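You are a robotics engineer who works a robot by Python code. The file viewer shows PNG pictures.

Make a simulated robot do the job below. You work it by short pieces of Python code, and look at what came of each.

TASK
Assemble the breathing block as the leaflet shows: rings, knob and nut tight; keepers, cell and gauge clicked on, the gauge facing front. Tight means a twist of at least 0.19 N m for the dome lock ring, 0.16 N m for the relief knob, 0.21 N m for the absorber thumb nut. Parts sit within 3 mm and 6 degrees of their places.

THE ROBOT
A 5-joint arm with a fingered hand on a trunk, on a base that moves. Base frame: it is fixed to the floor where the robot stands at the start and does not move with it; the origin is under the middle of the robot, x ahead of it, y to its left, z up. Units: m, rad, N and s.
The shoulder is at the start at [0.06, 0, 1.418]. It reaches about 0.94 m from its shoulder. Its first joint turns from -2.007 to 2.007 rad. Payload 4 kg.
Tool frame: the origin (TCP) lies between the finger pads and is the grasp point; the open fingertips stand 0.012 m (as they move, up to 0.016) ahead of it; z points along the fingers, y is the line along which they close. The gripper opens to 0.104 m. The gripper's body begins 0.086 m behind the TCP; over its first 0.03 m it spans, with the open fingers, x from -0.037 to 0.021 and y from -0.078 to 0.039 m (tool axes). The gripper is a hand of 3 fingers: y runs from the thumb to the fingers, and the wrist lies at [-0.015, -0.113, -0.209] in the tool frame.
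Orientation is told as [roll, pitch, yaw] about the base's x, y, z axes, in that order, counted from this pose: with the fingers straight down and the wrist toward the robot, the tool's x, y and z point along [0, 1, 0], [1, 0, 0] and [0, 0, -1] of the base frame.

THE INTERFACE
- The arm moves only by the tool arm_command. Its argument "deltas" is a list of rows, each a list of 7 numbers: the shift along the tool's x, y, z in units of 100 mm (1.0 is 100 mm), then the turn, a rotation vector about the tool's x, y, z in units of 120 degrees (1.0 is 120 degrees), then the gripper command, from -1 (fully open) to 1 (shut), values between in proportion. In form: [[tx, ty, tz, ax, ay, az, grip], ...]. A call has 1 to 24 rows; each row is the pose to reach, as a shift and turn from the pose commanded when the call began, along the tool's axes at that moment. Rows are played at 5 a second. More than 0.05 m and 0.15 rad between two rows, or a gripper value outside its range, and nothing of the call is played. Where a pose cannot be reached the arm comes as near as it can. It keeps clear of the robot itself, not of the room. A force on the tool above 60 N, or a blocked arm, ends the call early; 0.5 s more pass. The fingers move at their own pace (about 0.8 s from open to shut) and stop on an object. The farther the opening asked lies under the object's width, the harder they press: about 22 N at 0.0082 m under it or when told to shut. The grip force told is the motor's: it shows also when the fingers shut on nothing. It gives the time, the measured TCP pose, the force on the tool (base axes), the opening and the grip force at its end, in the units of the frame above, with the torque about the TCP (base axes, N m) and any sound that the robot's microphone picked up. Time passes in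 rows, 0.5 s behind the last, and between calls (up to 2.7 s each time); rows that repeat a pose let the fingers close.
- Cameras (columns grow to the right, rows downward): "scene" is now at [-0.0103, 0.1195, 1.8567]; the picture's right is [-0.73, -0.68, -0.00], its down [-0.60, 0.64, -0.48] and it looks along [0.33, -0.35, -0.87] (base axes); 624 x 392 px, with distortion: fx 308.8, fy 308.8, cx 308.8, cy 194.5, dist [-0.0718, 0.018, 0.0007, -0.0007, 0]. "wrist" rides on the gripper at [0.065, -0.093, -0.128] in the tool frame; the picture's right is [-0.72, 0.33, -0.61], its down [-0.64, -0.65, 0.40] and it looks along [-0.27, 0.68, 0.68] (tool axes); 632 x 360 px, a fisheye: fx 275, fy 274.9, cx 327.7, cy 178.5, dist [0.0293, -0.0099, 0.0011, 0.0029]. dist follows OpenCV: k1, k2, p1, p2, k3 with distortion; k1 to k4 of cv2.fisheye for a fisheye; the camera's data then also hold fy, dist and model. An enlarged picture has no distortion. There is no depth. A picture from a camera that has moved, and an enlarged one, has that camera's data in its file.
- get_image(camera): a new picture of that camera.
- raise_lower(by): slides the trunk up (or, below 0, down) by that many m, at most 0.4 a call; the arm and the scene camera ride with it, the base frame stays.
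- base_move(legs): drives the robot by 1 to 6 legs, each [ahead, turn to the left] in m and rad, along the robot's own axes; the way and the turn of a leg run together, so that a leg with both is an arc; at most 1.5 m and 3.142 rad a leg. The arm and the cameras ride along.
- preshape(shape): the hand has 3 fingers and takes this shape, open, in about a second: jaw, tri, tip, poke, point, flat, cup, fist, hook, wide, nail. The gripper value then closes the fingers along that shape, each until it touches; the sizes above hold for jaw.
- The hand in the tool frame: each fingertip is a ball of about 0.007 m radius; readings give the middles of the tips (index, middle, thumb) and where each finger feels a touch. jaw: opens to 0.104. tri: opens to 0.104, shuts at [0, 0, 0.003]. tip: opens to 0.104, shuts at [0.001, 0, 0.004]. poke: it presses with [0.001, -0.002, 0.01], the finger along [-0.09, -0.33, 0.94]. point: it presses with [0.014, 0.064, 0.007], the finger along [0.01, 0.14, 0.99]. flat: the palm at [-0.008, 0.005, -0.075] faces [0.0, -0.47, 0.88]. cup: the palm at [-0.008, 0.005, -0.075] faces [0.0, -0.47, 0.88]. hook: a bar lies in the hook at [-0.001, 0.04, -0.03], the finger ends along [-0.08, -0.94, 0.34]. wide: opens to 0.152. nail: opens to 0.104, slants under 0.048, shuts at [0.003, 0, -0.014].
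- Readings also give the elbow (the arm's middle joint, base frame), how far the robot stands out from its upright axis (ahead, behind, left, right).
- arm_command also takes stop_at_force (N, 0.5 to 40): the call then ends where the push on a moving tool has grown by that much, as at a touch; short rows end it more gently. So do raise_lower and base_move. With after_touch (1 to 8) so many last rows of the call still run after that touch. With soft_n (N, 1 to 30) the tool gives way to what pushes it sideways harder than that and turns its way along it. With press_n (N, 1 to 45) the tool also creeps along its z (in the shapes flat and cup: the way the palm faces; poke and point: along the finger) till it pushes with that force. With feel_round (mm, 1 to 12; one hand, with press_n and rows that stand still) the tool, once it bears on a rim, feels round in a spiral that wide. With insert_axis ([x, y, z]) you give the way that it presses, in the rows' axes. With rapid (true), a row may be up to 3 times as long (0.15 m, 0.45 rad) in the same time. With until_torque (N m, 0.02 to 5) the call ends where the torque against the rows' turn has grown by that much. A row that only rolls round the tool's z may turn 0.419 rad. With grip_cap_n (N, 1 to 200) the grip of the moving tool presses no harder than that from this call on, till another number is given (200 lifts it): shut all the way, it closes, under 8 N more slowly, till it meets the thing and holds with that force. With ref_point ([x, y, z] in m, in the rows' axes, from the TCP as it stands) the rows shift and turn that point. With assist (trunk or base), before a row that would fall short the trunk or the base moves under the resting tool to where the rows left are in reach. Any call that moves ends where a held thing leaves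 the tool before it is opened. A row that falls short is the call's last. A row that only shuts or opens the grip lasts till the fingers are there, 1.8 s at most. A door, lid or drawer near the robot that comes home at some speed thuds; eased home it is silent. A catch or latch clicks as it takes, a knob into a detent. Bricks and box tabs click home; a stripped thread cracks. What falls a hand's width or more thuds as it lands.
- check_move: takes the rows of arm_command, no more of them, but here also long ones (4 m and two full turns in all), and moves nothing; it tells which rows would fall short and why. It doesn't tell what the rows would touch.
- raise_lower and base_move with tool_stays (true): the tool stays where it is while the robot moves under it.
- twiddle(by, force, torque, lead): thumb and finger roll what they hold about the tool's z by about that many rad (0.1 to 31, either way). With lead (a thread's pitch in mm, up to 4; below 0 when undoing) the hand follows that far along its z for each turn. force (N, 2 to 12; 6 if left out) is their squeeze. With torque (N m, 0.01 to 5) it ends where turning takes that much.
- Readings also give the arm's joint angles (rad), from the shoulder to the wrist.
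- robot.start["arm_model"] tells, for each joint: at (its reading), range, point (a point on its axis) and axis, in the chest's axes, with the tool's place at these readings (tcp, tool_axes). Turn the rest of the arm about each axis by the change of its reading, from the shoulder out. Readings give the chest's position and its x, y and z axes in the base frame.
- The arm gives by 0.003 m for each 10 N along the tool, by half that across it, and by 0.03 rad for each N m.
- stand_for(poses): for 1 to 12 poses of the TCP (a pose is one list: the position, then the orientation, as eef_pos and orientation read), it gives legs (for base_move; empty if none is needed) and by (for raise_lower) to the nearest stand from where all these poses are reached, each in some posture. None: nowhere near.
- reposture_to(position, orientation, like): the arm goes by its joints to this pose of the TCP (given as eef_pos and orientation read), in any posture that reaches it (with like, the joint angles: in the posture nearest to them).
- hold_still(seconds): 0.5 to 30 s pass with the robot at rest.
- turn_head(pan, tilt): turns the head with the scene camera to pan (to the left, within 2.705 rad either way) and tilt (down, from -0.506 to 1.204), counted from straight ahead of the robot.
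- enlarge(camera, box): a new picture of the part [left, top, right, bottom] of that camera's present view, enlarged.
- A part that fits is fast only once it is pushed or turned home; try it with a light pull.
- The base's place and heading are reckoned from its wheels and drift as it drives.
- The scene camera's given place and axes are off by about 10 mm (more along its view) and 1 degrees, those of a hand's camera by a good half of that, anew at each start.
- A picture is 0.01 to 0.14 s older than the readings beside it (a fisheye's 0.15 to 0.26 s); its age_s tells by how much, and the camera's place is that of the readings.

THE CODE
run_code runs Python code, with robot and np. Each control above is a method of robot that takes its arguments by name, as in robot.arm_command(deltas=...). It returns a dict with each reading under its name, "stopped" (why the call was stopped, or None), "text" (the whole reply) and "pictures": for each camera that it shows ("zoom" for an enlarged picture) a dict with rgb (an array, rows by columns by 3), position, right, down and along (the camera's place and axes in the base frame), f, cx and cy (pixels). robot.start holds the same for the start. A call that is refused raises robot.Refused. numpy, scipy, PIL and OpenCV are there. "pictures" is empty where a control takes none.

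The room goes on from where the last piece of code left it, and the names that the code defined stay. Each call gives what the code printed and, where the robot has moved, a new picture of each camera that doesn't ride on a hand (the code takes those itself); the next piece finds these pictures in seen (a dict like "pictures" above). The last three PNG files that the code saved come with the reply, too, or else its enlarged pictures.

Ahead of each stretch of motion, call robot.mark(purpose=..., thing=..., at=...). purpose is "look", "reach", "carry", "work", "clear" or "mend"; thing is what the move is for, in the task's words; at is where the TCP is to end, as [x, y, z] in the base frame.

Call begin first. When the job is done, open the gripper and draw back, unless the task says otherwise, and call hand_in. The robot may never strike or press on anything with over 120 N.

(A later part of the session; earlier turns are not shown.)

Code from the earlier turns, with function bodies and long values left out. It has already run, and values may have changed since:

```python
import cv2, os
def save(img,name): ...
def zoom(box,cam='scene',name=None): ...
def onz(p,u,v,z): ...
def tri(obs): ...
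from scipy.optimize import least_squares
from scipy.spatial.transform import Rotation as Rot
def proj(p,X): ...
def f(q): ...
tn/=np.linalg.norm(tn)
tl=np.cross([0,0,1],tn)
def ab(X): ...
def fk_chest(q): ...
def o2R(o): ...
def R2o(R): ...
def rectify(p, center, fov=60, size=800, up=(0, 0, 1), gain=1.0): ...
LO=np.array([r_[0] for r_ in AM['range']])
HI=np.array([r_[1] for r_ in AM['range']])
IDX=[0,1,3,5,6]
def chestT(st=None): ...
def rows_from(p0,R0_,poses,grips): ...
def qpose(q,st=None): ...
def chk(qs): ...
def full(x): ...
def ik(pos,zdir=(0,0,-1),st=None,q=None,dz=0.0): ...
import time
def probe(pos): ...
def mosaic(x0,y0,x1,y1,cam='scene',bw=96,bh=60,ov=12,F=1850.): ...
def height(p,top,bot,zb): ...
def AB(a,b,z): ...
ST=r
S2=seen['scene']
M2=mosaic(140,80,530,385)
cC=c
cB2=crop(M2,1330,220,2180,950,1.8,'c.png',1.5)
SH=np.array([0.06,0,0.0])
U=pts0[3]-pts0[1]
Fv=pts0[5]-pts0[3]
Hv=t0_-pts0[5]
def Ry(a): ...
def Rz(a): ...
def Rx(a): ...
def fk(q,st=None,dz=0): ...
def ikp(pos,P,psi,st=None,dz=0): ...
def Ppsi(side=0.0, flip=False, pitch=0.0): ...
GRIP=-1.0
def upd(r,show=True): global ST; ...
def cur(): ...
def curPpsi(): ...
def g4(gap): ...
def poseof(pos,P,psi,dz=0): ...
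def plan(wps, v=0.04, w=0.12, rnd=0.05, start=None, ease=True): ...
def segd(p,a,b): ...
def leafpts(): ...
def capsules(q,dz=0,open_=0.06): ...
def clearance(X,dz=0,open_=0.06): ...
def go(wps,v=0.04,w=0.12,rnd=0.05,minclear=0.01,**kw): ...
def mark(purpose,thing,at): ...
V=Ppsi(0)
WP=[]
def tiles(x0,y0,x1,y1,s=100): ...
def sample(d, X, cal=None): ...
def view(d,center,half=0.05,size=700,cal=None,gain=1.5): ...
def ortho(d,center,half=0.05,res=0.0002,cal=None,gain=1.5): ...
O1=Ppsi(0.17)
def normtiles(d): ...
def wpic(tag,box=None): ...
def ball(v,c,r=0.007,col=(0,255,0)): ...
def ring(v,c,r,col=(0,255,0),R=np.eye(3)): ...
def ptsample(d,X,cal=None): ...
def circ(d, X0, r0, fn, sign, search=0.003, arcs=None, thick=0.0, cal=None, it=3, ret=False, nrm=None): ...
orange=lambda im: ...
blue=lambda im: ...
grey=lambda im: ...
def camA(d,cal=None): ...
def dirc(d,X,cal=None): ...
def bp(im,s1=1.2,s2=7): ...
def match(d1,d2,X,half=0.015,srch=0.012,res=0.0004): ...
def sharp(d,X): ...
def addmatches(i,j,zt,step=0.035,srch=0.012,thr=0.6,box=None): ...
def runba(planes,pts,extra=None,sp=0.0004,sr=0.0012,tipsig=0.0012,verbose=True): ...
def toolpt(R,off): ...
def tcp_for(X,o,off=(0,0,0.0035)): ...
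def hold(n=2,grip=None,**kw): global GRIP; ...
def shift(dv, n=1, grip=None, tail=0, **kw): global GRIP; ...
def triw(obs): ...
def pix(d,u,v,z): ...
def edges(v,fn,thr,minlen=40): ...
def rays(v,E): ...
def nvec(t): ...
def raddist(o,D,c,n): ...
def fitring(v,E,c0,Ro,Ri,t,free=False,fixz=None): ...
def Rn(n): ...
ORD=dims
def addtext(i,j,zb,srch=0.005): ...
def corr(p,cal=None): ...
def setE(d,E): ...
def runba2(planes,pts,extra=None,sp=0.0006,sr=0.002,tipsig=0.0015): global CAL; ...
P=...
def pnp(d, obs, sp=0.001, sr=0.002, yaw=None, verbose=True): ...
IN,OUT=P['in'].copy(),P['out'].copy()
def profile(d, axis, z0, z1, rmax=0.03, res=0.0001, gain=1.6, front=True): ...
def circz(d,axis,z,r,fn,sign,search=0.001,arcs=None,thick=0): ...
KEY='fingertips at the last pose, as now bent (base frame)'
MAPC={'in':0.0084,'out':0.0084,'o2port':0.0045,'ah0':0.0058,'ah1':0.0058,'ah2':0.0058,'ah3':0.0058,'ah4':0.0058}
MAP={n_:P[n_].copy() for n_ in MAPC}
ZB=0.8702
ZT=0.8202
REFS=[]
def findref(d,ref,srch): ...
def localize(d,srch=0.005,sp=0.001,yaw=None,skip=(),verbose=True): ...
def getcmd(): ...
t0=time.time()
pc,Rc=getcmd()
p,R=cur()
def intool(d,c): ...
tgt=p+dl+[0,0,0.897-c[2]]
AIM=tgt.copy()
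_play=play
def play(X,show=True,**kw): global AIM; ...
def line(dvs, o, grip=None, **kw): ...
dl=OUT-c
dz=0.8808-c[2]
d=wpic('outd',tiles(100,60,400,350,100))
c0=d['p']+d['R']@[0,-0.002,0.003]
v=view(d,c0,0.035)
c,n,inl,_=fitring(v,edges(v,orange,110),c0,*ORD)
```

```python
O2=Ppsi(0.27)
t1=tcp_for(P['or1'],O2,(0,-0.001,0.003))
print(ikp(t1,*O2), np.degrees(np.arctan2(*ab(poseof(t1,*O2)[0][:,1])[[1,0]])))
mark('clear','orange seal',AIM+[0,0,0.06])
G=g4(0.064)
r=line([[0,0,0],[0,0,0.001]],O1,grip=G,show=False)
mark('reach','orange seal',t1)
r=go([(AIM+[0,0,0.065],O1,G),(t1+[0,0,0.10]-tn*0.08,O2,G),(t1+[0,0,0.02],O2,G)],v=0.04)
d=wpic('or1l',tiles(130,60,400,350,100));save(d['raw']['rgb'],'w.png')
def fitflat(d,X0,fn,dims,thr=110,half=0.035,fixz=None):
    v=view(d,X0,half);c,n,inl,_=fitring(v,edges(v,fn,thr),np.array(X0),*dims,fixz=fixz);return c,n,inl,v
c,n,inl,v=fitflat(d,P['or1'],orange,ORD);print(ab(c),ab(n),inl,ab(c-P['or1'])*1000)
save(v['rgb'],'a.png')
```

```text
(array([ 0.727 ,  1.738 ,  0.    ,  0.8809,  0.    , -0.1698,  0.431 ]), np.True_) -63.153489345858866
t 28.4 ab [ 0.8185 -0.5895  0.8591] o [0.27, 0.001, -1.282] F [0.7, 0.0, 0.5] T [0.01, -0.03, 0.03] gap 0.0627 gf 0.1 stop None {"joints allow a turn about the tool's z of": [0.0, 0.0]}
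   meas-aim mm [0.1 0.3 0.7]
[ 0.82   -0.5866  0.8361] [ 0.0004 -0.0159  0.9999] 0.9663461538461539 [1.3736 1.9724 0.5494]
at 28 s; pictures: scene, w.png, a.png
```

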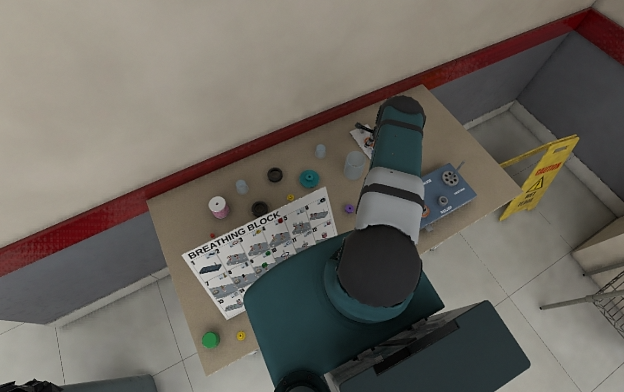

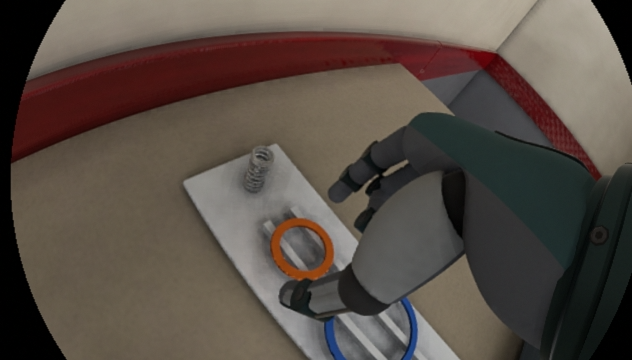

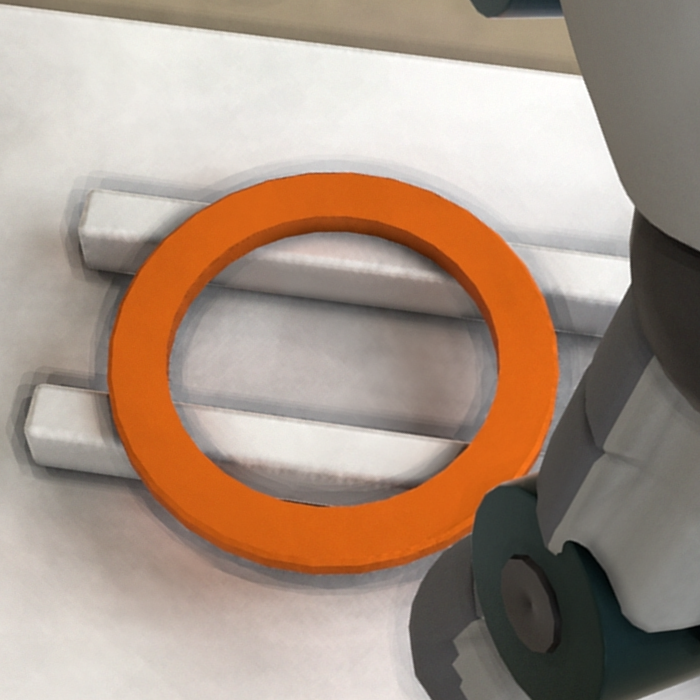

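```python
def aim_for(d,X,o,off):
    # aim that puts tool point 'off' on X, X being measured in view d (taken at the present aim)
    Re,te=d.get('E') or (np.eye(3),np.zeros(3))
    return tcp_for(np.array(X)+AIM-(Re@d['p']+te),o,off)
t1=aim_for(d,c,O2,(0,-0.0015,0.003))
r=go([(t1,O2,GRIP)],v=0.009)
r=hold(1,grip=1.0,grip_cap_n=8)
mark('carry','orange seal',IN)
hov=tcp_for([IN[0],IN[1],0.898],O2,(0,-0.003,0.003))
r=go([(AIM+[0,0,0.12],O2,1),(hov+[0,0,0.055],O2,1),(hov+[0,0,0.018],O2,1)],v=0.04)
d=wpic('inh',tiles(100,30,400,350,100));x=localize(d)
c,n,inl,v=fitflat(d,d['p']+d['R']@[0,-0.002,0.003],orange,ORD);print(ab(c),ab(n),inl,'to go',ab(IN-c)*1000,intool(d,c)*1000)
save(d['raw']['rgb'],'w.png')
```

```text
t 29.5 ab [ 0.8209 -0.59    0.8387] o [0.272, 0.0, -1.28] F [-0.2, 0.3, 0.1] T [0.01, -0.02, 0.03] gap 0.0627 gf 0.1 stop None {"joints allow a turn about the tool's z of": [0.0, 0.0]}
   meas-aim mm [ 0.9 -1.4  0.4]
t 31.4 ab [ 0.8208 -0.5901  0.839 ] o [0.272, 0.001, -1.282] F [0.5, 0.1, 2.0] T [0.06, 0.01, -0.03] gap 0.0379 gf 8.0 stop None {'mean force': [0.18, 0.11, 1.2], 'touch': [[0.0009, 0.0192, 0.004], None, [-0.0013, -0.0262, 0.0053]], "joints allow a turn about the tool's z of": [0.0, 0.0]}
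t 34.7 ab [ 0.4617 -0.4798  0.9177] o [0.275, 0.0, -1.754] F [0.0, 0.3, -0.3] T [-0.01, -0.01, 0.0] gap 0.0374 gf 7.4 stop None {'touch': [[0.0, 0.0201, 0.0038], None, [-0.0004, -0.0235, 0.0033]], "joints allow a turn about the tool's z of": [0.0, 0.0]}
   meas-aim mm [ 0.1 -1.6 -1.2]
pnp inh n 28 rot [-0.5 -0.1 -0.1] shift ab [ 0.52 -0.02  0.39] res med/max 0.06 0.32
  used [0, 1, 2, 4, 5, 6, 7, 8, 11, 12, 13, 14, 15, 16, 17, 18, 19, 20, 21, 23, 24, 'out', 'o2port', 'ah0', 'ah1', 'ah2', 'ah3', 'ah4']
[ 0.4634 -0.4757  0.9169] [-0.0037 -0.0204  0.9998] 0.62 to go [ -1.0101   0.5764 -21.9528] [ 0.7839 -4.086   1.4831]
at 35 s; pictures: scene, w.png
```

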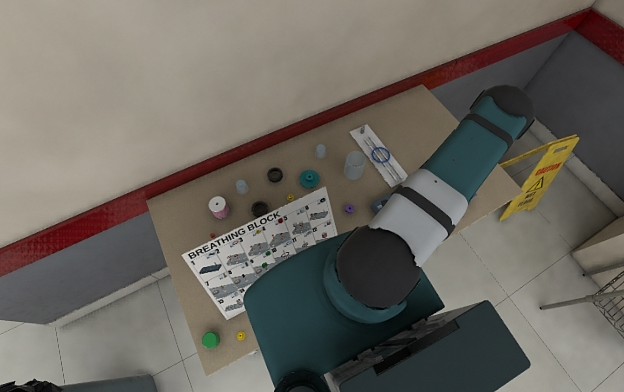

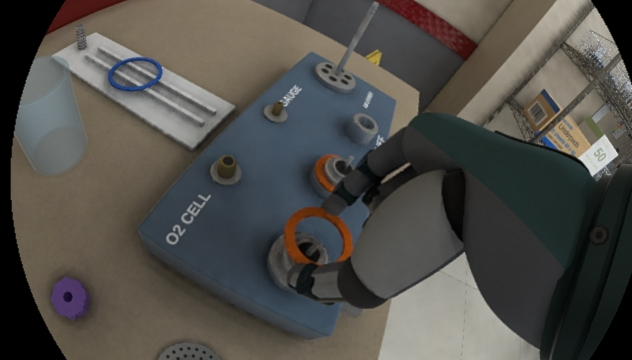

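```python
dl=IN-c;dl[2]=0;dz=0.8825-c[2]
r=line([dl+[0,0,dz*f_] for f_ in (0.25,0.55)],O2,show=False)
r=line([[0,0,dz*0.45*f_] for f_ in (0.3,0.6,0.8,1.0)],O2,stop_at_force=3)
d=wpic('ind',tiles(220,120,400,330,100));v=view(d,IN,0.04);save(v['rgb'],'a.png')
```

```text
t 36.7 ab [ 0.4594 -0.479   0.8905] o [0.27, -0.003, -1.753] F [0.3, 1.1, -0.4] T [-0.06, 0.0, 0.01] gap 0.036 gf 8.6 stop stopped in row 4: the force on the tool changed by as much as was asked; the commanded pose now lies on the row's line, as far along as the tool got {'touch': [[0.0004, 0.0201, 0.0024], None, [0.0009, -0.0223, 0.0023]], "joints allow a turn about the tool's z of": [0.0, 0.0], 'stopped in row 4': "the force on the tool changed by as much as was asked; the commanded pose now lies on the row's line, as far along as the tool got"}
   meas-aim mm [-1.2 -1.4  6. ]
at 37 s; pictures: scene, a.png
```

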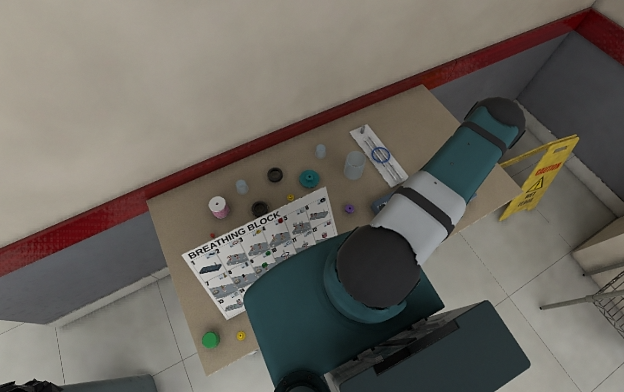

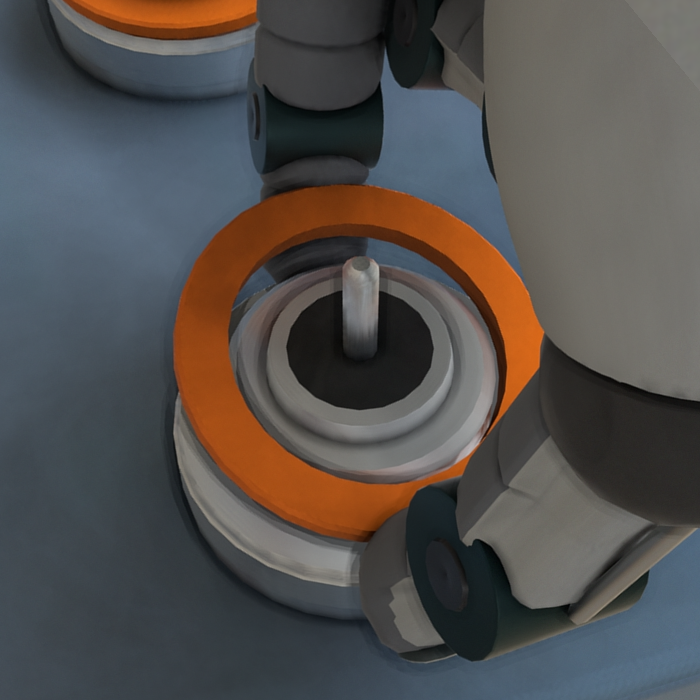

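```python
x=localize(d)
print(ST['fingertips'])
v=view(d,IN,0.035);E=edges(v,orange,110)
best=[]
for t_ in [(0,0),(0,0.2),(0.1,0.2),(-0.1,0.2)]:
    pass
c,n,inl,_=fitring(v,E,IN+[0,0,0.0],*ORD);print(ab(c),ab(n),inl,ab(IN-c)*1000,intool(d,c)*1000)
for s_ in (1,-1):
    ring(v,c+s_*n*ORD[2]/2,ORD[0],R=Rn(n));ring(v,c+s_*n*ORD[2]/2,ORD[1],R=Rn(n))
save(v['rgb'],'a.png')
```

```text
pnp ind n 3 rot [-0.3 -0.1 -0.5] shift ab [1.24 0.28 0.46] res med/max 0.05 0.05
  used ['in', 'out', 'o2port']
[[0.0008, 0.0195, 0.0028], [-0.0094, -0.0018, -0.0594], [0.0005, -0.0271, 0.0026]]
[ 0.4616 -0.4745  0.8943] [-0.1927  0.1911  0.9625] 0.8326403326403327 [ 0.7836 -0.6784  0.6381] [ 1.7865 -4.23   -2.9723]
at 37 s; pictures: a.png
```

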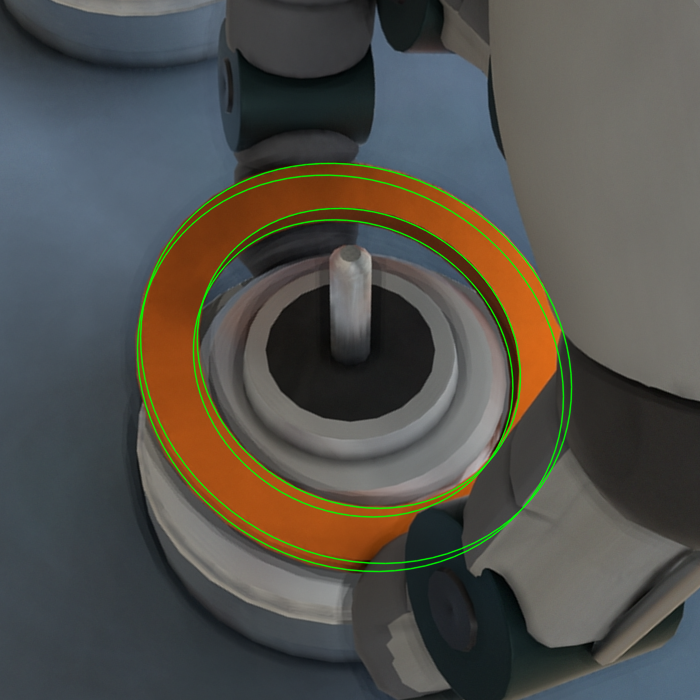

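```python
mark('clear','orange seal',AIM)
G=g4(0.062)
r=line([[0,0,0],[0,0,0]],O2,grip=G)
d=wpic('ind2',tiles(220,120,400,330,100));v=view(d,IN,0.04);save(v['rgb'],'a.png')
```

```text
t 37.6 ab [ 0.4602 -0.4781  0.8914] o [0.271, 0.001, -1.752] F [-0.4, -0.1, -0.2] T [-0.01, -0.03, 0.03] gap 0.0582 gf 0.0 stop None {"joints allow a turn about the tool's z of": [0.0, 0.0]}
   meas-aim mm [-1.1 -0.4  0.7]
at 38 s; pictures: scene, a.png
```

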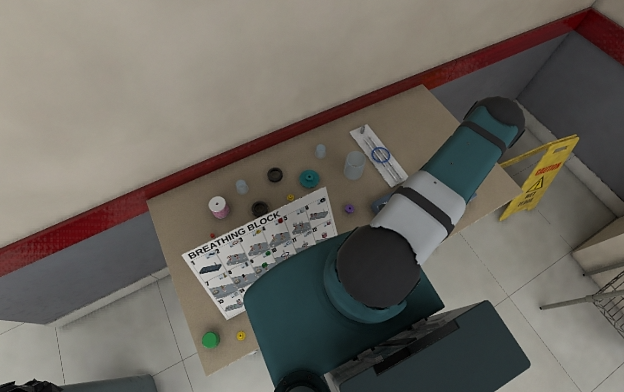

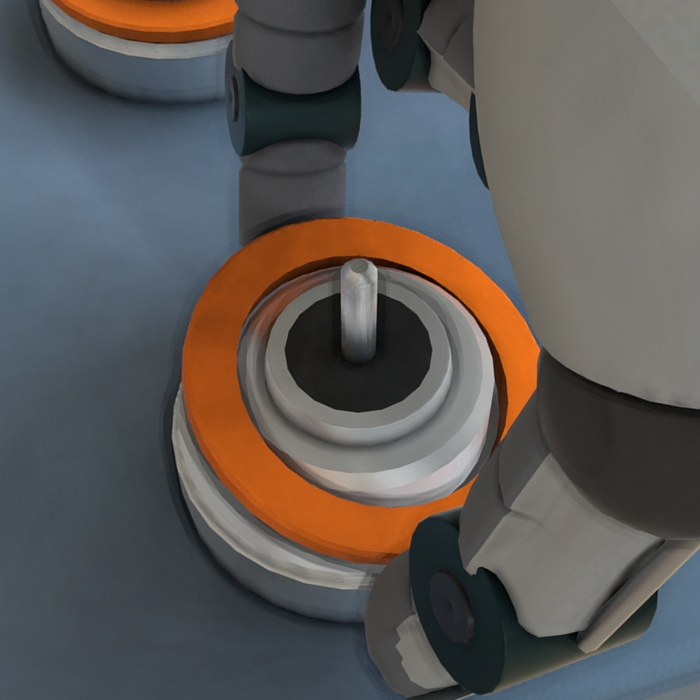

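```python
x=localize(d)
v=view(d,IN,0.035);E=edges(v,orange,110)
c,n,inl,_=fitring(v,E,IN+[0,0,-0.005],*ORD);print(ab(c),ab(n),inl,ab(IN-c)*1000,intool(d,c)*1000)
hi=-np.array([n[0],n[1],0]);hi/=np.linalg.norm(hi);hi3=hi-n*(hi@n);hi3/=np.linalg.norm(hi3)
print('high side',ab(c+hi3*0.0195),'low',ab(c-hi3*0.0195),'dir',ab(hi))
print(ST['fingertips'],[ab(d['p']+d['R']@t_) for t_ in d['tips']])
d2=wpic('ind3',[]);save(d2['raw']['rgb'],'w.png')
```

```text
pnp ind2 n 3 rot [-0.4  0.2  0.2] shift ab [1.04 0.1  0.62] res med/max 0.02 0.04
  used ['in', 'out', 'o2port']
[ 0.4613 -0.4733  0.8905] [-0.2427  0.1437  0.9594] 0.7181280258203335 [ 1.1402 -1.8889  4.4062] [-0.3674 -4.6826  1.4559]
high side [ 0.4774 -0.4828  0.896 ] low [ 0.4452 -0.4637  0.885 ] dir [ 0.8605 -0.5095 -0.    ]
[[-0.0001, 0.0373, 0.0033], [-0.0092, -0.0037, -0.0538], [0.0007, -0.0385, 0.0028]] [array([ 0.4609, -0.5154,  0.8882]), array([ 0.4369, -0.4744,  0.9408]), array([ 0.4617, -0.4396,  0.8889])]
at 38 s; pictures: w.png
```

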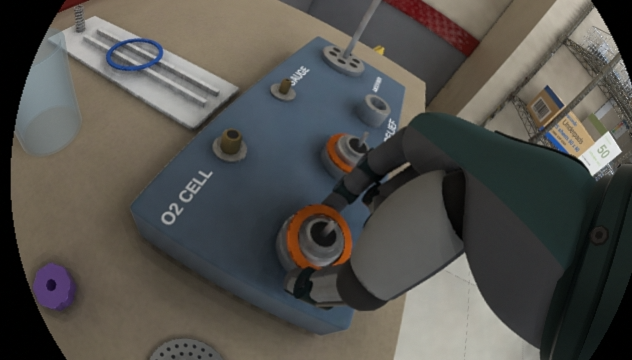

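```python
mark('mend','orange seal',IN)
off=d['tips'][0]
A0=aim_for(d,[*(IN+hi*0.016)[:2],0.911],O2,off);A1=aim_for(d,[*(IN+hi*0.017)[:2],0.904],O2,off);A2=aim_for(d,[*(IN+hi*0.0215)[:2],0.897],O2,off);A3=aim_for(d,[*(IN+hi*0.0245)[:2],0.892],O2,off)
r=go([(AIM+[0,0,0.026],O2,GRIP),(A0+[0,0,0.003],O2,GRIP),(A0,O2,GRIP)],v=0.02,rnd=0.012)
r=play(np.array([np.r_[a_,O2,GRIP] for a_ in (A1,(A1+A2)/2,A2,A3)]),stop_at_force=5)
d=wpic('ind4',tiles(220,100,400,330,100));v=view(d,IN,0.04);save(v['rgb'],'a.png')
```

```text
Traceback (most recent call last):
  File "code39", line 5, in aim_for
    return tcp_for(np.array(X)+AIM-(Re@d['p']+te),o,off)
  File "code27", line 6, in tcp_for
    for _ in range(3): p=np.array(X)-poseof(p,*o)[0]@np.array(off)
                                     ~~~~~~^^^^^^
  File "code21", line 18, in poseof
    q,ok=ikp(pos,P,psi,dz=dz);c,C=chestT();return C@Rz(-q[0])@Ry(P)@Rz(psi)@Rz0,q,ok
         ~~~^^^^^^^^^^^^^^^^^
  File "code20", line 24, in ikp
    q=np.array([-az,q2,0,q4,0,P-q2-q4,psi])
ValueError: setting an array element with a sequence. The requested array has an inhomogeneous shape after 1 dimensions. The detected shape was (7,) + inhomogeneous part.
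at 38 s; pictures: none, as the robot has not moved
```

```python
def _mk():
    U_=U.copy();F_=Fv.copy();H_=Hv.copy();S_=SH.copy();l1=np.linalg.norm(U_);l2=np.linalg.norm(F_);a1_=np.arctan2(U_[0],U_[2]);a2_=np.arctan2(F_[0],F_[2]);lo=LO.copy();hi_=HI.copy()
    def ikp(pos,P,psi,st=None,dz=0):
        c,C=chestT(st);pl=C.T@(np.array(pos)-c-[0,0,dz])-S_
        h=Ry(P)@Rz(psi)@H_;rr=np.hypot(pl[0],pl[1])
        az=np.arctan2(pl[1],pl[0])-np.arcsin(np.clip(h[1]/rr,-1,1))
        x=np.sqrt(max(rr**2-h[1]**2,0))-h[0];z=pl[2]-h[2];D=np.hypot(x,z)
        cg=(D*D-l1*l1-l2*l2)/(2*l1*l2);g=np.arccos(np.clip(cg,-1,1))
        a1=np.arctan2(x,z)-np.arctan2(l2*np.sin(g),l1+l2*np.cos(g))
        q2=a1-a1_;q4=a1+g-a2_-q2
        q=np.array([-az,q2,0,q4,0,P-q2-q4,psi])
        return q,abs(cg)<=1 and np.all(q[IDX]>=lo[IDX]) and np.all(q[IDX]<=hi_[IDX])
    return ikp
ikp=_mk()
s0,s1,s2,s3=[aim_for(d,[*(IN+hi*r_)[:2],z_],O2,off) for r_,z_ in [(0.016,0.911),(0.017,0.904),(0.0215,0.897),(0.0245,0.892)]]
r=go([(AIM+[0,0,0.026],O2,GRIP),(s0+[0,0,0.003],O2,GRIP),(s0,O2,GRIP)],v=0.02,rnd=0.012)
r=play(np.array([np.r_[a_,O2,GRIP] for a_ in (s1,(s1+s2)/2,s2,s3)]),stop_at_force=5)
d=wpic('ind4',tiles(220,100,400,330,100));v=view(d,IN,0.04);save(v['rgb'],'a.png')
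```

```text
t 38.8 ab [ 0.4719 -0.4468  0.9137] o [0.27, -0.001, -1.685] F [0.0, -0.4, 0.4] T [0.04, 0.01, 0.0] gap 0.0618 gf 0.1 stop None {"joints allow a turn about the tool's z of": [0.0, 0.0]}
   meas-aim mm [-1.2 -1.   0.8]
t 40.1 ab [ 0.4792 -0.4509  0.8953] o [0.273, 0.001, -1.676] F [-0.1, 0.7, 0.3] T [0.0, 0.0, -0.01] gap 0.0618 gf 0.2 stop None {"joints allow a turn about the tool's z of": [0.0, 0.0]}
   meas-aim mm [-0.7 -0.7  1.4]
at 40 s; pictures: scene, a.png
```

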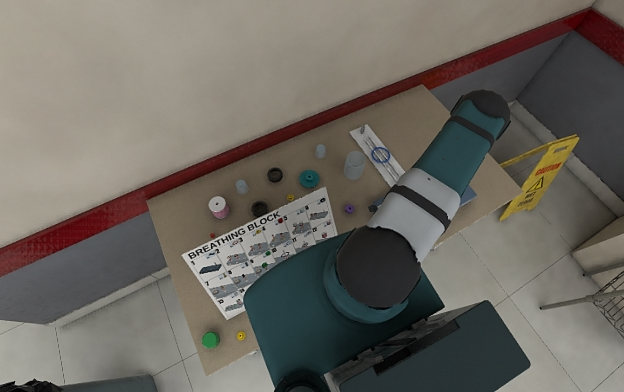

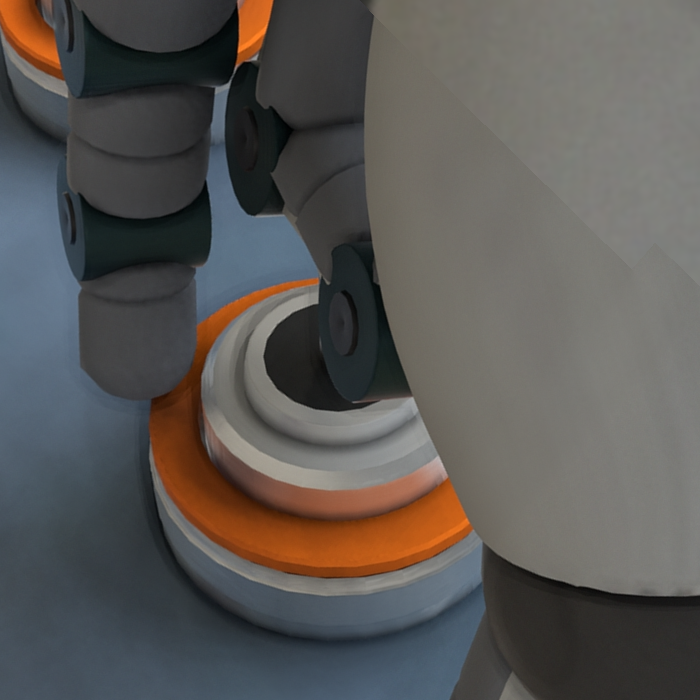

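```python
cor=[('ah0',(1036,737)),('ah1',(1027,690)),('ah2',(1068,669)),('ah3',(1087,761)),('ah4',(1130,739)),('o2port',(481,922)),('out',(776,1057)),('or2',(453,674)),('blue',(307,467)),('or1',(188,326))]
def fscene(x,pp=cB2):
    p_=corr(pp,x);return np.r_[np.ravel([proj(p_,P[n_])[0]-np.array(uv) for n_,uv in cor])/1.5,x[:3]/0.015,x[3:]/0.01]
s=least_squares(fscene,np.zeros(6),x_scale=1e-3);SCAL=s.x;print(SCAL*1000,np.round(s.fun[:-6]*1.5,1))
cCc=corr(cC,SCAL);M2c=corr(M2,SCAL);PARTS={}
for nm,u,v_,h in [('keeper1',454,1221,.014),('cart',500,919,.07),('ringB',913,964,.022),('ringA',1061,636,.022),('disc2',1209,848,.01),('lid',1391,660,.02),('dome1',749,777,0),('dome2',1497,440,0),('nut',1778,963,.015),('leafTL',148,1412,.268),('leafTR',1546,749,.268)]:
    X=onz(cCc,u,v_,ZT+h);PARTS[nm]=X;print(nm,ab(X))
S2c=corr(S2,SCAL)
PARTS['disc1']=onz(S2c,241,336,ZT+0.005);PARTS['knob']=onz(S2c,210,340,ZT+0.02);print(ab(PARTS['disc1']),ab(PARTS['knob']))
sc=dict(raw=M2,z=[])
ims=[]
for nm in ('disc1','knob'):
    v=view(sc,PARTS[nm],0.04,500,cal=SCAL);ims.append(v['rgb'])
save(np.hstack(ims),'a.png')
c_,C_=chestT();SHO=c_+C_@SH;print('shoulder',ab(SHO))
def PR(az,r_,z): 
    a=np.radians(az);s_=ab(chestT()[0]+chestT()[1]@SH);return AB(s_[0]+r_*np.cos(a),s_[1]+r_*np.sin(a),z)
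G=g4(0.035)
X=plan([(AIM+[0,0,0.08],Ppsi(0.15),GRIP),(PR(-45,0.43,1.15),V,G),(PR(-22,0.44,1.16),V,G),(PR(0,0.44,1.16),V,G)],rnd=0.08);print(len(X),clearance(X,open_=0.035))
```

```text
[ 0.9812  5.4726 -7.65    2.5924 -0.4598 11.4446] [ 0.1 -0.9 -0.1  0.   0.3 -0.2  0.4  0.  -1.   0.3 -0.1 -0.3  0.2  0.7 -0.3 -0.1 -0.2 -0.   0.8  0.4]
keeper1 [0.7347 0.1117 0.8342]
cart [0.8088 0.0525 0.8902]
ringB [ 0.7482 -0.0738  0.8422]
ringA [ 0.8517 -0.1818  0.8422]
disc2 [ 0.7468 -0.1946  0.8302]
lid [ 0.7835 -0.2925  0.8402]
dome1 [ 0.8622 -0.0503  0.8202]
dome2 [ 0.8675 -0.3866  0.8202]
nut [ 0.6031 -0.3618  0.8352]
leafTL [0.6038 0.1689 1.0882]
leafTR [ 0.6086 -0.2491  1.0882]
[0.391  0.1471 0.8252] [0.4207 0.2321 0.8402]
shoulder [ 0.3155 -0.1491  1.4179]
17 {'upper': 0.347, 'fore': 0.165, 'hand': 0.146, 'cam': 0.109, 'fing': 0.153, 'thumb': 0.099}
at 40 s; pictures: a.png
```

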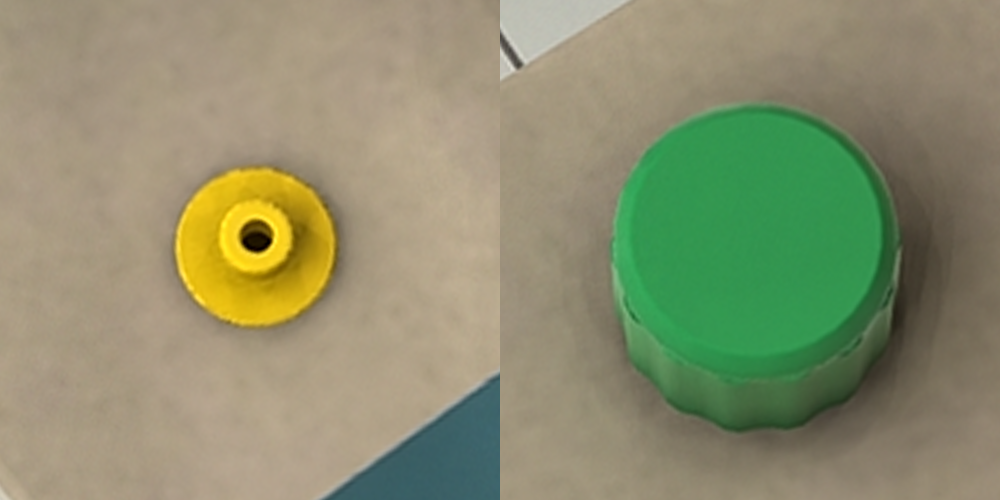

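```python
mark('reach','yellow disc',PARTS['disc1'])
r=go([(AIM+[0,0,0.08],Ppsi(0.15),GRIP),(PR(-45,0.43,1.14),V,G),(PR(-22,0.44,1.15),V,G),(PR(2,0.44,1.15),V,G)],rnd=0.08,v=0.047,w=0.14)
d=wpic('over',tiles(20,130,420,360,100));save(d['raw']['rgb'],'w.png')
save(ortho(d,AB(0.76,-0.06,0.825),0.3,0.0005),'a.png')
```

```text
t 43.5 ab [ 0.7559 -0.1368  1.151 ] o [-0.001, 0.001, -0.182] F [0.5, 0.8, 0.3] T [-0.05, 0.02, 0.0] gap 0.0364 gf 0.0 stop None {"joints allow a turn about the tool's z of": [0.0, 0.0]}
   meas-aim mm [ 0.7 -3.   1. ]
at 43 s; pictures: scene, w.png, a.png
```

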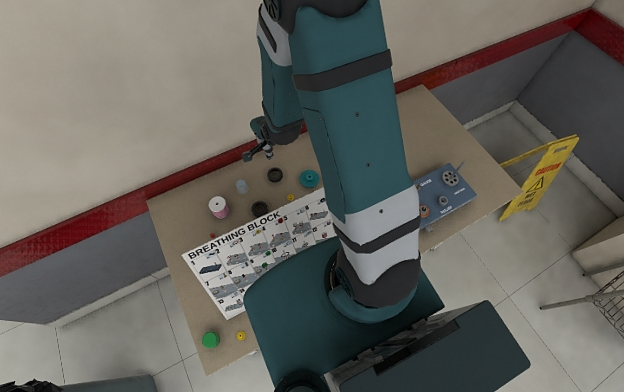

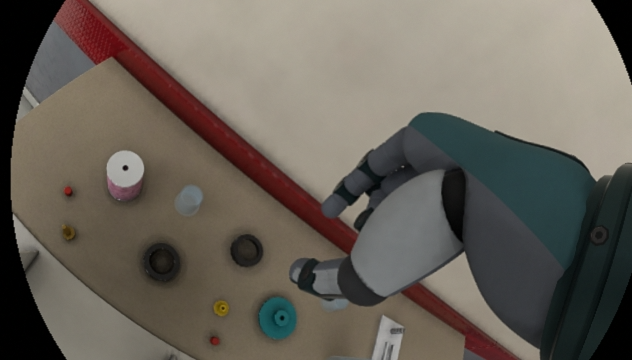

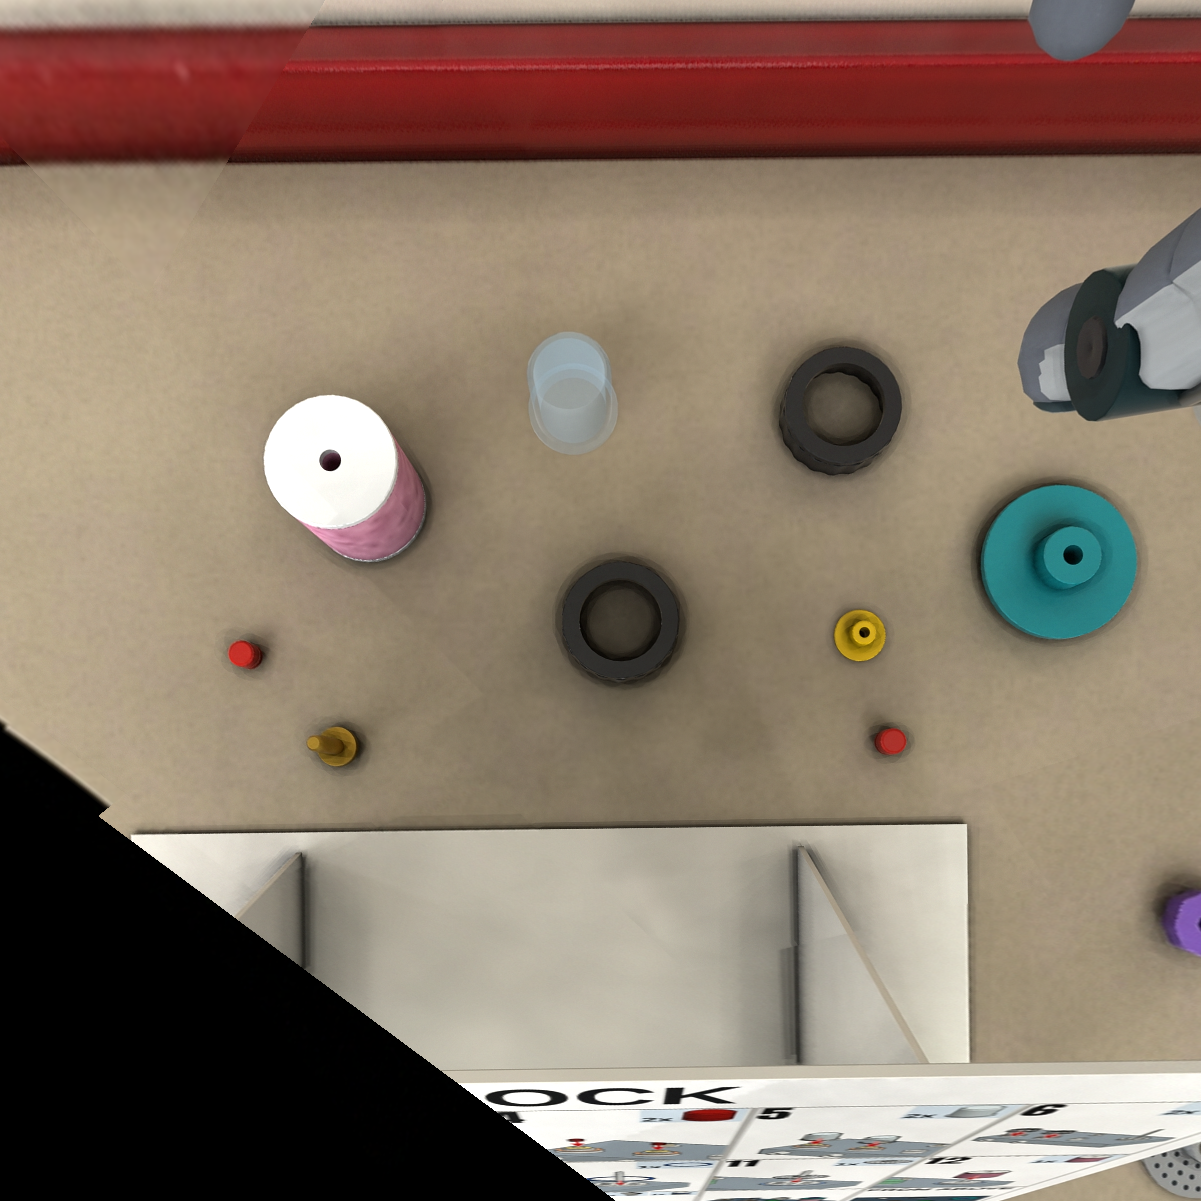

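```python
dOver=d
def opix(d,center,half,res,u,v_,z):
    n=int(2*half/res)//2*2+1;X=np.array(center)-(v_-(n-1)/2)*res*tn-(u-(n-1)/2)*res*tl;o,_=camA(d);return o+(X-o)*(z-o[2])/(X[2]-o[2])
c0=AB(0.76,-0.06,0.825)
for nm,u,v_,h in [('keeper1',242,654,.014),('keeper2',892,741,.014),('poppet',336,746,.004),('poppet_top',313,743,.03),('cart',330,460,.07),('ringB',620,620,.022),('ringA',844,404,.022),('disc2',864,632,.011),('lid',1073,554,.02),('dome1',573,408,0),('leafTop',800,1067,0.268),('gusR',798,848,0),('gusL',302,854,0),('footR',967,824,0)]:
    X=opix(d,c0,0.3,0.0005,u,v_,ZT+h);print(nm,ab(X),ab(X-PARTS[nm])*1000 if nm in PARTS else '');PARTS[nm]=X
z=zoom([215,0,335,175],'scene');v=corr(z,SCAL);v['rgb']=np.clip(z['rgb']*1.5,0,255).astype(np.uint8)
for nm,(a_,b_,r_) in capsules(np.array(ST['joint angles']),0,0.025).items():
    for t_ in (0,0.5,1): ball(v,a_+(b_-a_)*t_,r_)
save(v['rgb'],'a.png')
```

```text
keeper1 [0.7316 0.1151 0.8342] [-3.0389  3.3932  0.    ]
keeper2 [ 0.689  -0.2033  0.8342] 
poppet [0.687  0.0723 0.8242] 
poppet_top [0.6872 0.0749 0.8502] 
cart [0.8062 0.0539 0.8902] [-2.5566  1.4845  0.    ]
ringB [ 0.7468 -0.07    0.8422] [-1.4643  3.7419  0.    ]
ringA [ 0.8507 -0.1778  0.8422] [-1.0057  4.0198  0.    ]
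disc2 [ 0.7429 -0.1903  0.8312] [-3.8614  4.2962  1.    ]
lid [ 0.779  -0.2889  0.8402] [-4.4591  3.612   0.    ]
dome1 [ 0.858  -0.0462  0.8202] [-4.1546  4.0508  0.    ]
leafTop [ 0.6072 -0.1082  1.0882] 
gusR [ 0.6357 -0.1599  0.8202] 
gusL [0.6327 0.0907 0.8202] 
footR [ 0.6478 -0.2453  0.8202]
at 43 s; pictures: a.png
```

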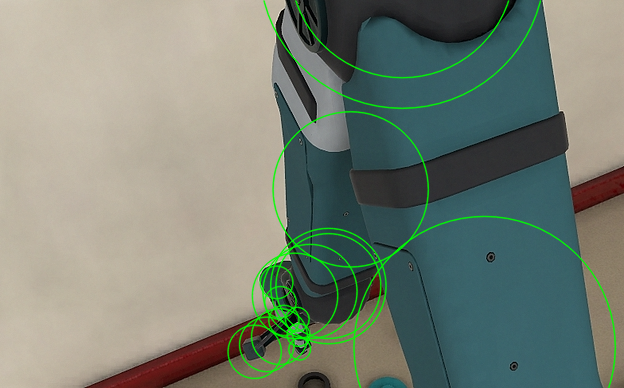

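```python
D1=PARTS['disc1'].copy()
wps=[(PR(28,0.44,1.15),V,G),(PR(55,0.42,1.14),V,G),(PR(74,0.36,1.04),V,G),(np.r_[D1[:2],0.93],V,G),(np.r_[D1[:2],0.858],V,G)]
X=plan(wps,0.047,0.14,0.08);print(len(X),clearance(X,open_=0.035))
r=play(X)
d=wpic('d1h',tiles(150,130,400,350,90));save(d['raw']['rgb'],'w.png')
yellow=lambda im:((im[...,0]+im[...,1])/2-im[...,2])/(im.sum(-1)+20)*300
v=view(d,D1,0.025);save(v['rgb'],'a.png')
```

```text
17 {'upper': 0.29, 'fore': 0.143, 'hand': 0.075, 'cam': 0.162, 'fing': 0.032, 'thumb': 0.044}
t 46.1 ab [0.4804 0.1956 1.0833] o [0.0, -0.004, 0.908] F [-0.4, -0.6, -0.2] T [-0.02, -0.03, 0.0] gap 0.0364 gf 0.2 stop None {'out of reach, approached as far as the arm can': "row 11 (row 11: the arm would meet the robot's body; short by 0.009 m and 0.017 rad)", "joints allow a turn about the tool's z of": [0.0, 0.0]}
   meas-aim mm [ 89.4  48.5 225.3]
at 46 s; pictures: scene, w.png, a.png
```

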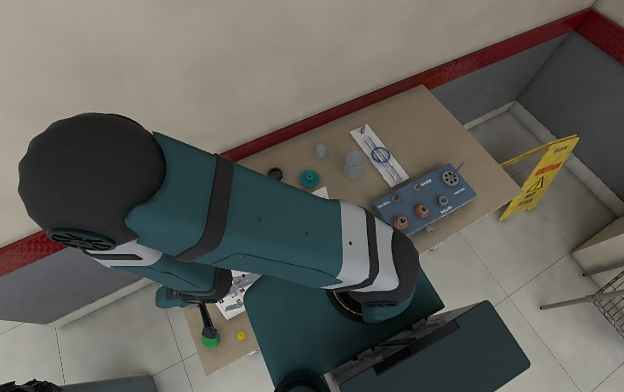

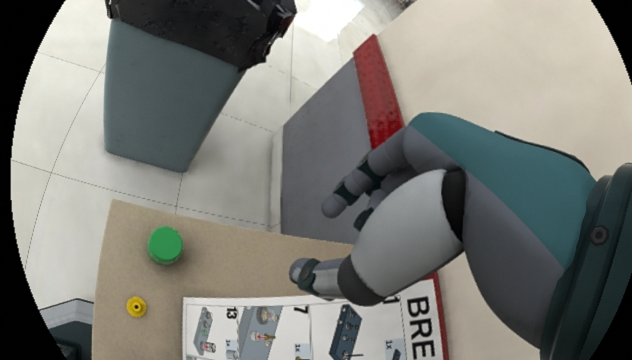

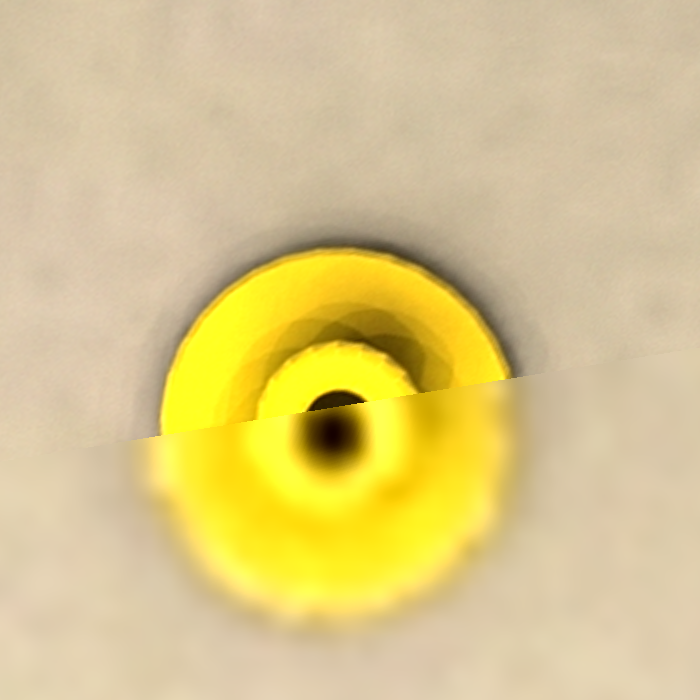

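```python
def rowsfor(X,p0=None,Rm=None):
    if p0 is None: p0,Rm=getcmd()
    poses=[]
    for x in X:
        R,q,ok=poseof(x[:3],x[3],x[4]);poses.append((x[:3],R))
    return rows_from(p0,Rm,poses,[float(np.clip(g,-1,1)) for g in X[:,5]])
def check(X,cmd=None):
    if len(X)>24: X=X[np.unique(np.linspace(0,len(X)-1,24).round().astype(int))]
    return robot.check_move(deltas=rowsfor(X,*(cmd or getcmd())))['text'].split('\n')[0]
def play(X,show=True,force=False,**kw):
    global GRIP,AIM
    n=len(X);nc=int(np.ceil(n/24));r=None;cmd=getcmd()
    if not force:
        assert all(ikp(x[:3],x[3],x[4])[1] for x in X),'unreachable'
        t=check(X,cmd);assert t.startswith('every row'),t
    for ch in np.array_split(np.arange(n),nc):
        if r is not None: cmd=getcmd()
        r=robot.arm_command(deltas=rowsfor(X[ch],*cmd),**kw);short=any('out of reach' in k_ for k_ in r)
        upd(r,bool(r['stopped']) or short or (show and ch[-1]==n-1));GRIP=float(X[ch[-1],5])
        if r['stopped'] or short: break
    AIM=X[-1,:3].copy() if not (r['stopped'] or short) else getcmd()[0]
    if show: print('   meas-aim mm',(ab(np.array(r['eef_pos'])-X[-1,:3])*1000).round(1))
    return r
cmd=getcmd();AIM=cmd[0];print(ab(AIM))
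d['z']+=[zoom([100,280,175,340],'wrist'),zoom([125,210,205,280],'wrist')];normtiles(d)
for o_ in (V,Ppsi(0.3),Ppsi(-0.3)):
  for r_ in (0.36,0.34,0.32,0.305):
    for z_ in (0.90,0.835):
        X=plan([(PR(66,0.40,1.05),V,G),(PR(75.7,0.40,0.95),V,G),(PR(75.7,0.38,z_),o_,G),(PR(75.7,r_,z_),o_,G)],0.047,0.14,0.03)
        print(np.round(o_,2),r_,z_,check(X,cmd)[:150])
```

```text
[0.4792 0.1953 1.0841]
[2.5 0. ] 0.36 0.9 every row is in reach
[2.5 0. ] 0.36 0.835 every row is in reach
[2.5 0. ] 0.34 0.9 every row is in reach
[2.5 0. ] 0.34 0.835 every row is in reach
[2.5 0. ] 0.32 0.9 every row is in reach
[2.5 0. ] 0.32 0.835 every row is in reach
[2.5 0. ] 0.305 0.9 every row is in reach
[2.5 0. ] 0.305 0.835 every row is in reach
[2.44 0.47] 0.36 0.9 every row is in reach
[2.44 0.47] 0.36 0.835 every row is in reach
[2.44 0.47] 0.34 0.9 every row is in reach
[2.44 0.47] 0.34 0.835 every row is in reach
[2.44 0.47] 0.32 0.9 every row is in reach
[2.44 0.47] 0.32 0.835 every row is in reach
[2.44 0.47] 0.305 0.9 every row is in reach
[2.44 0.47] 0.305 0.835 every row is in reach
[ 2.44 -0.47] 0.36 0.9 every row is in reach
[ 2.44 -0.47] 0.36 0.835 every row is in reach
[ 2.44 -0.47] 0.34 0.9 every row is in reach
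[ 2.44 -0.47] 0.34 0.835 every row is in reach
[ 2.44 -0.47] 0.32 0.9 every row is in reach
[ 2.44 -0.47] 0.32 0.835 every row is in reach
[ 2.44 -0.47] 0.305 0.9 every row is in reach
[ 2.44 -0.47] 0.305 0.835 every row is in reach
at 46 s; pictures: scene, 571_zoom.png, 572_zoom.png
```

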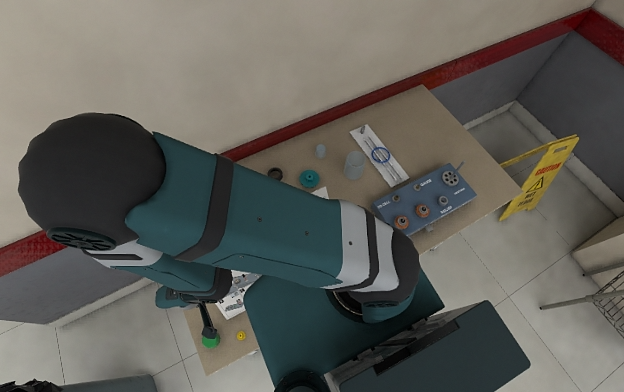

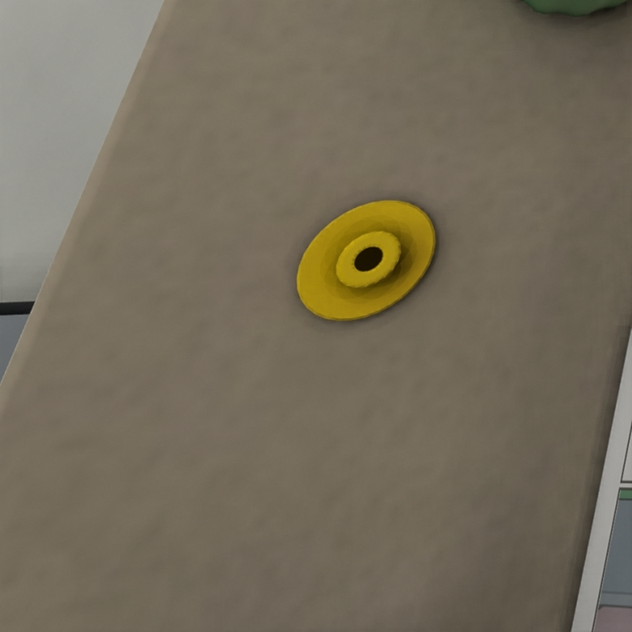

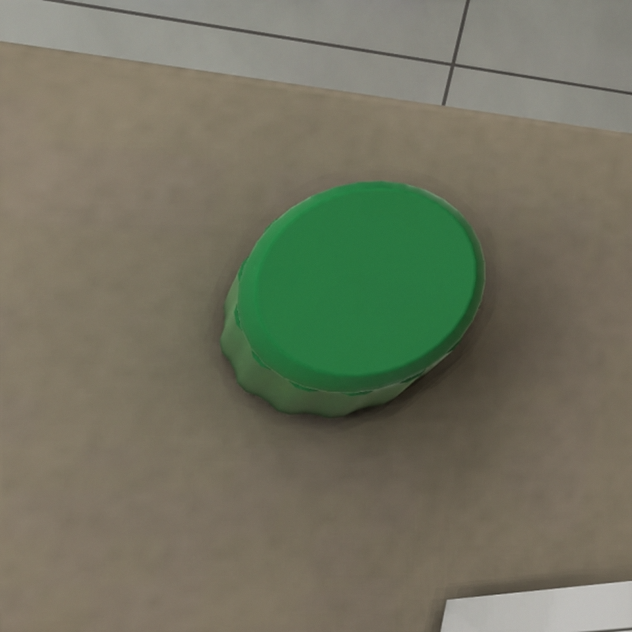

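```python
dD1=d
o=circ(d,D1*[1,1,0]+[0,0,ZT+0.001],0.013,yellow,-1,0.006,thick=0.002,it=4);print(ab(o['X']),o['r'],o['inl']);D1=o['X'].copy()
wps=[(PR(69,0.40,1.03),V,G),(PR(76,0.375,0.93),V,G),(np.r_[D1[:2],0.885],V,G),(np.r_[D1[:2],0.85],V,G)]
X=plan(wps,0.04,0.14,0.04);print(len(X),clearance(X,open_=0.035))
r=play(X)
d=wpic('d1l',tiles(200,160,400,340,100));save(d['raw']['rgb'],'w.png')
v=view(d,D1+[0,0,0.01],0.03,gain=1.3);save(v['rgb'],'a.png')
```

```text
[0.3855 0.1473 0.8212] 0.012994417441973459 1.0
9 {'upper': 0.287, 'fore': 0.143, 'hand': 0.076, 'cam': 0.191, 'fing': 0.053, 'thumb': 0.077}
t 48.4 ab [0.3876 0.148  0.8479] o [-0.005, -0.001, 1.104] F [0.6, -0.1, 0.4] T [-0.01, 0.01, 0.0] gap 0.0364 gf 0.0 stop None {"joints allow a turn about the tool's z of": [0.0, 0.0]}
   meas-aim mm [ 2.1  0.7 -2.1]
at 48 s; pictures: scene, w.png, a.png
```

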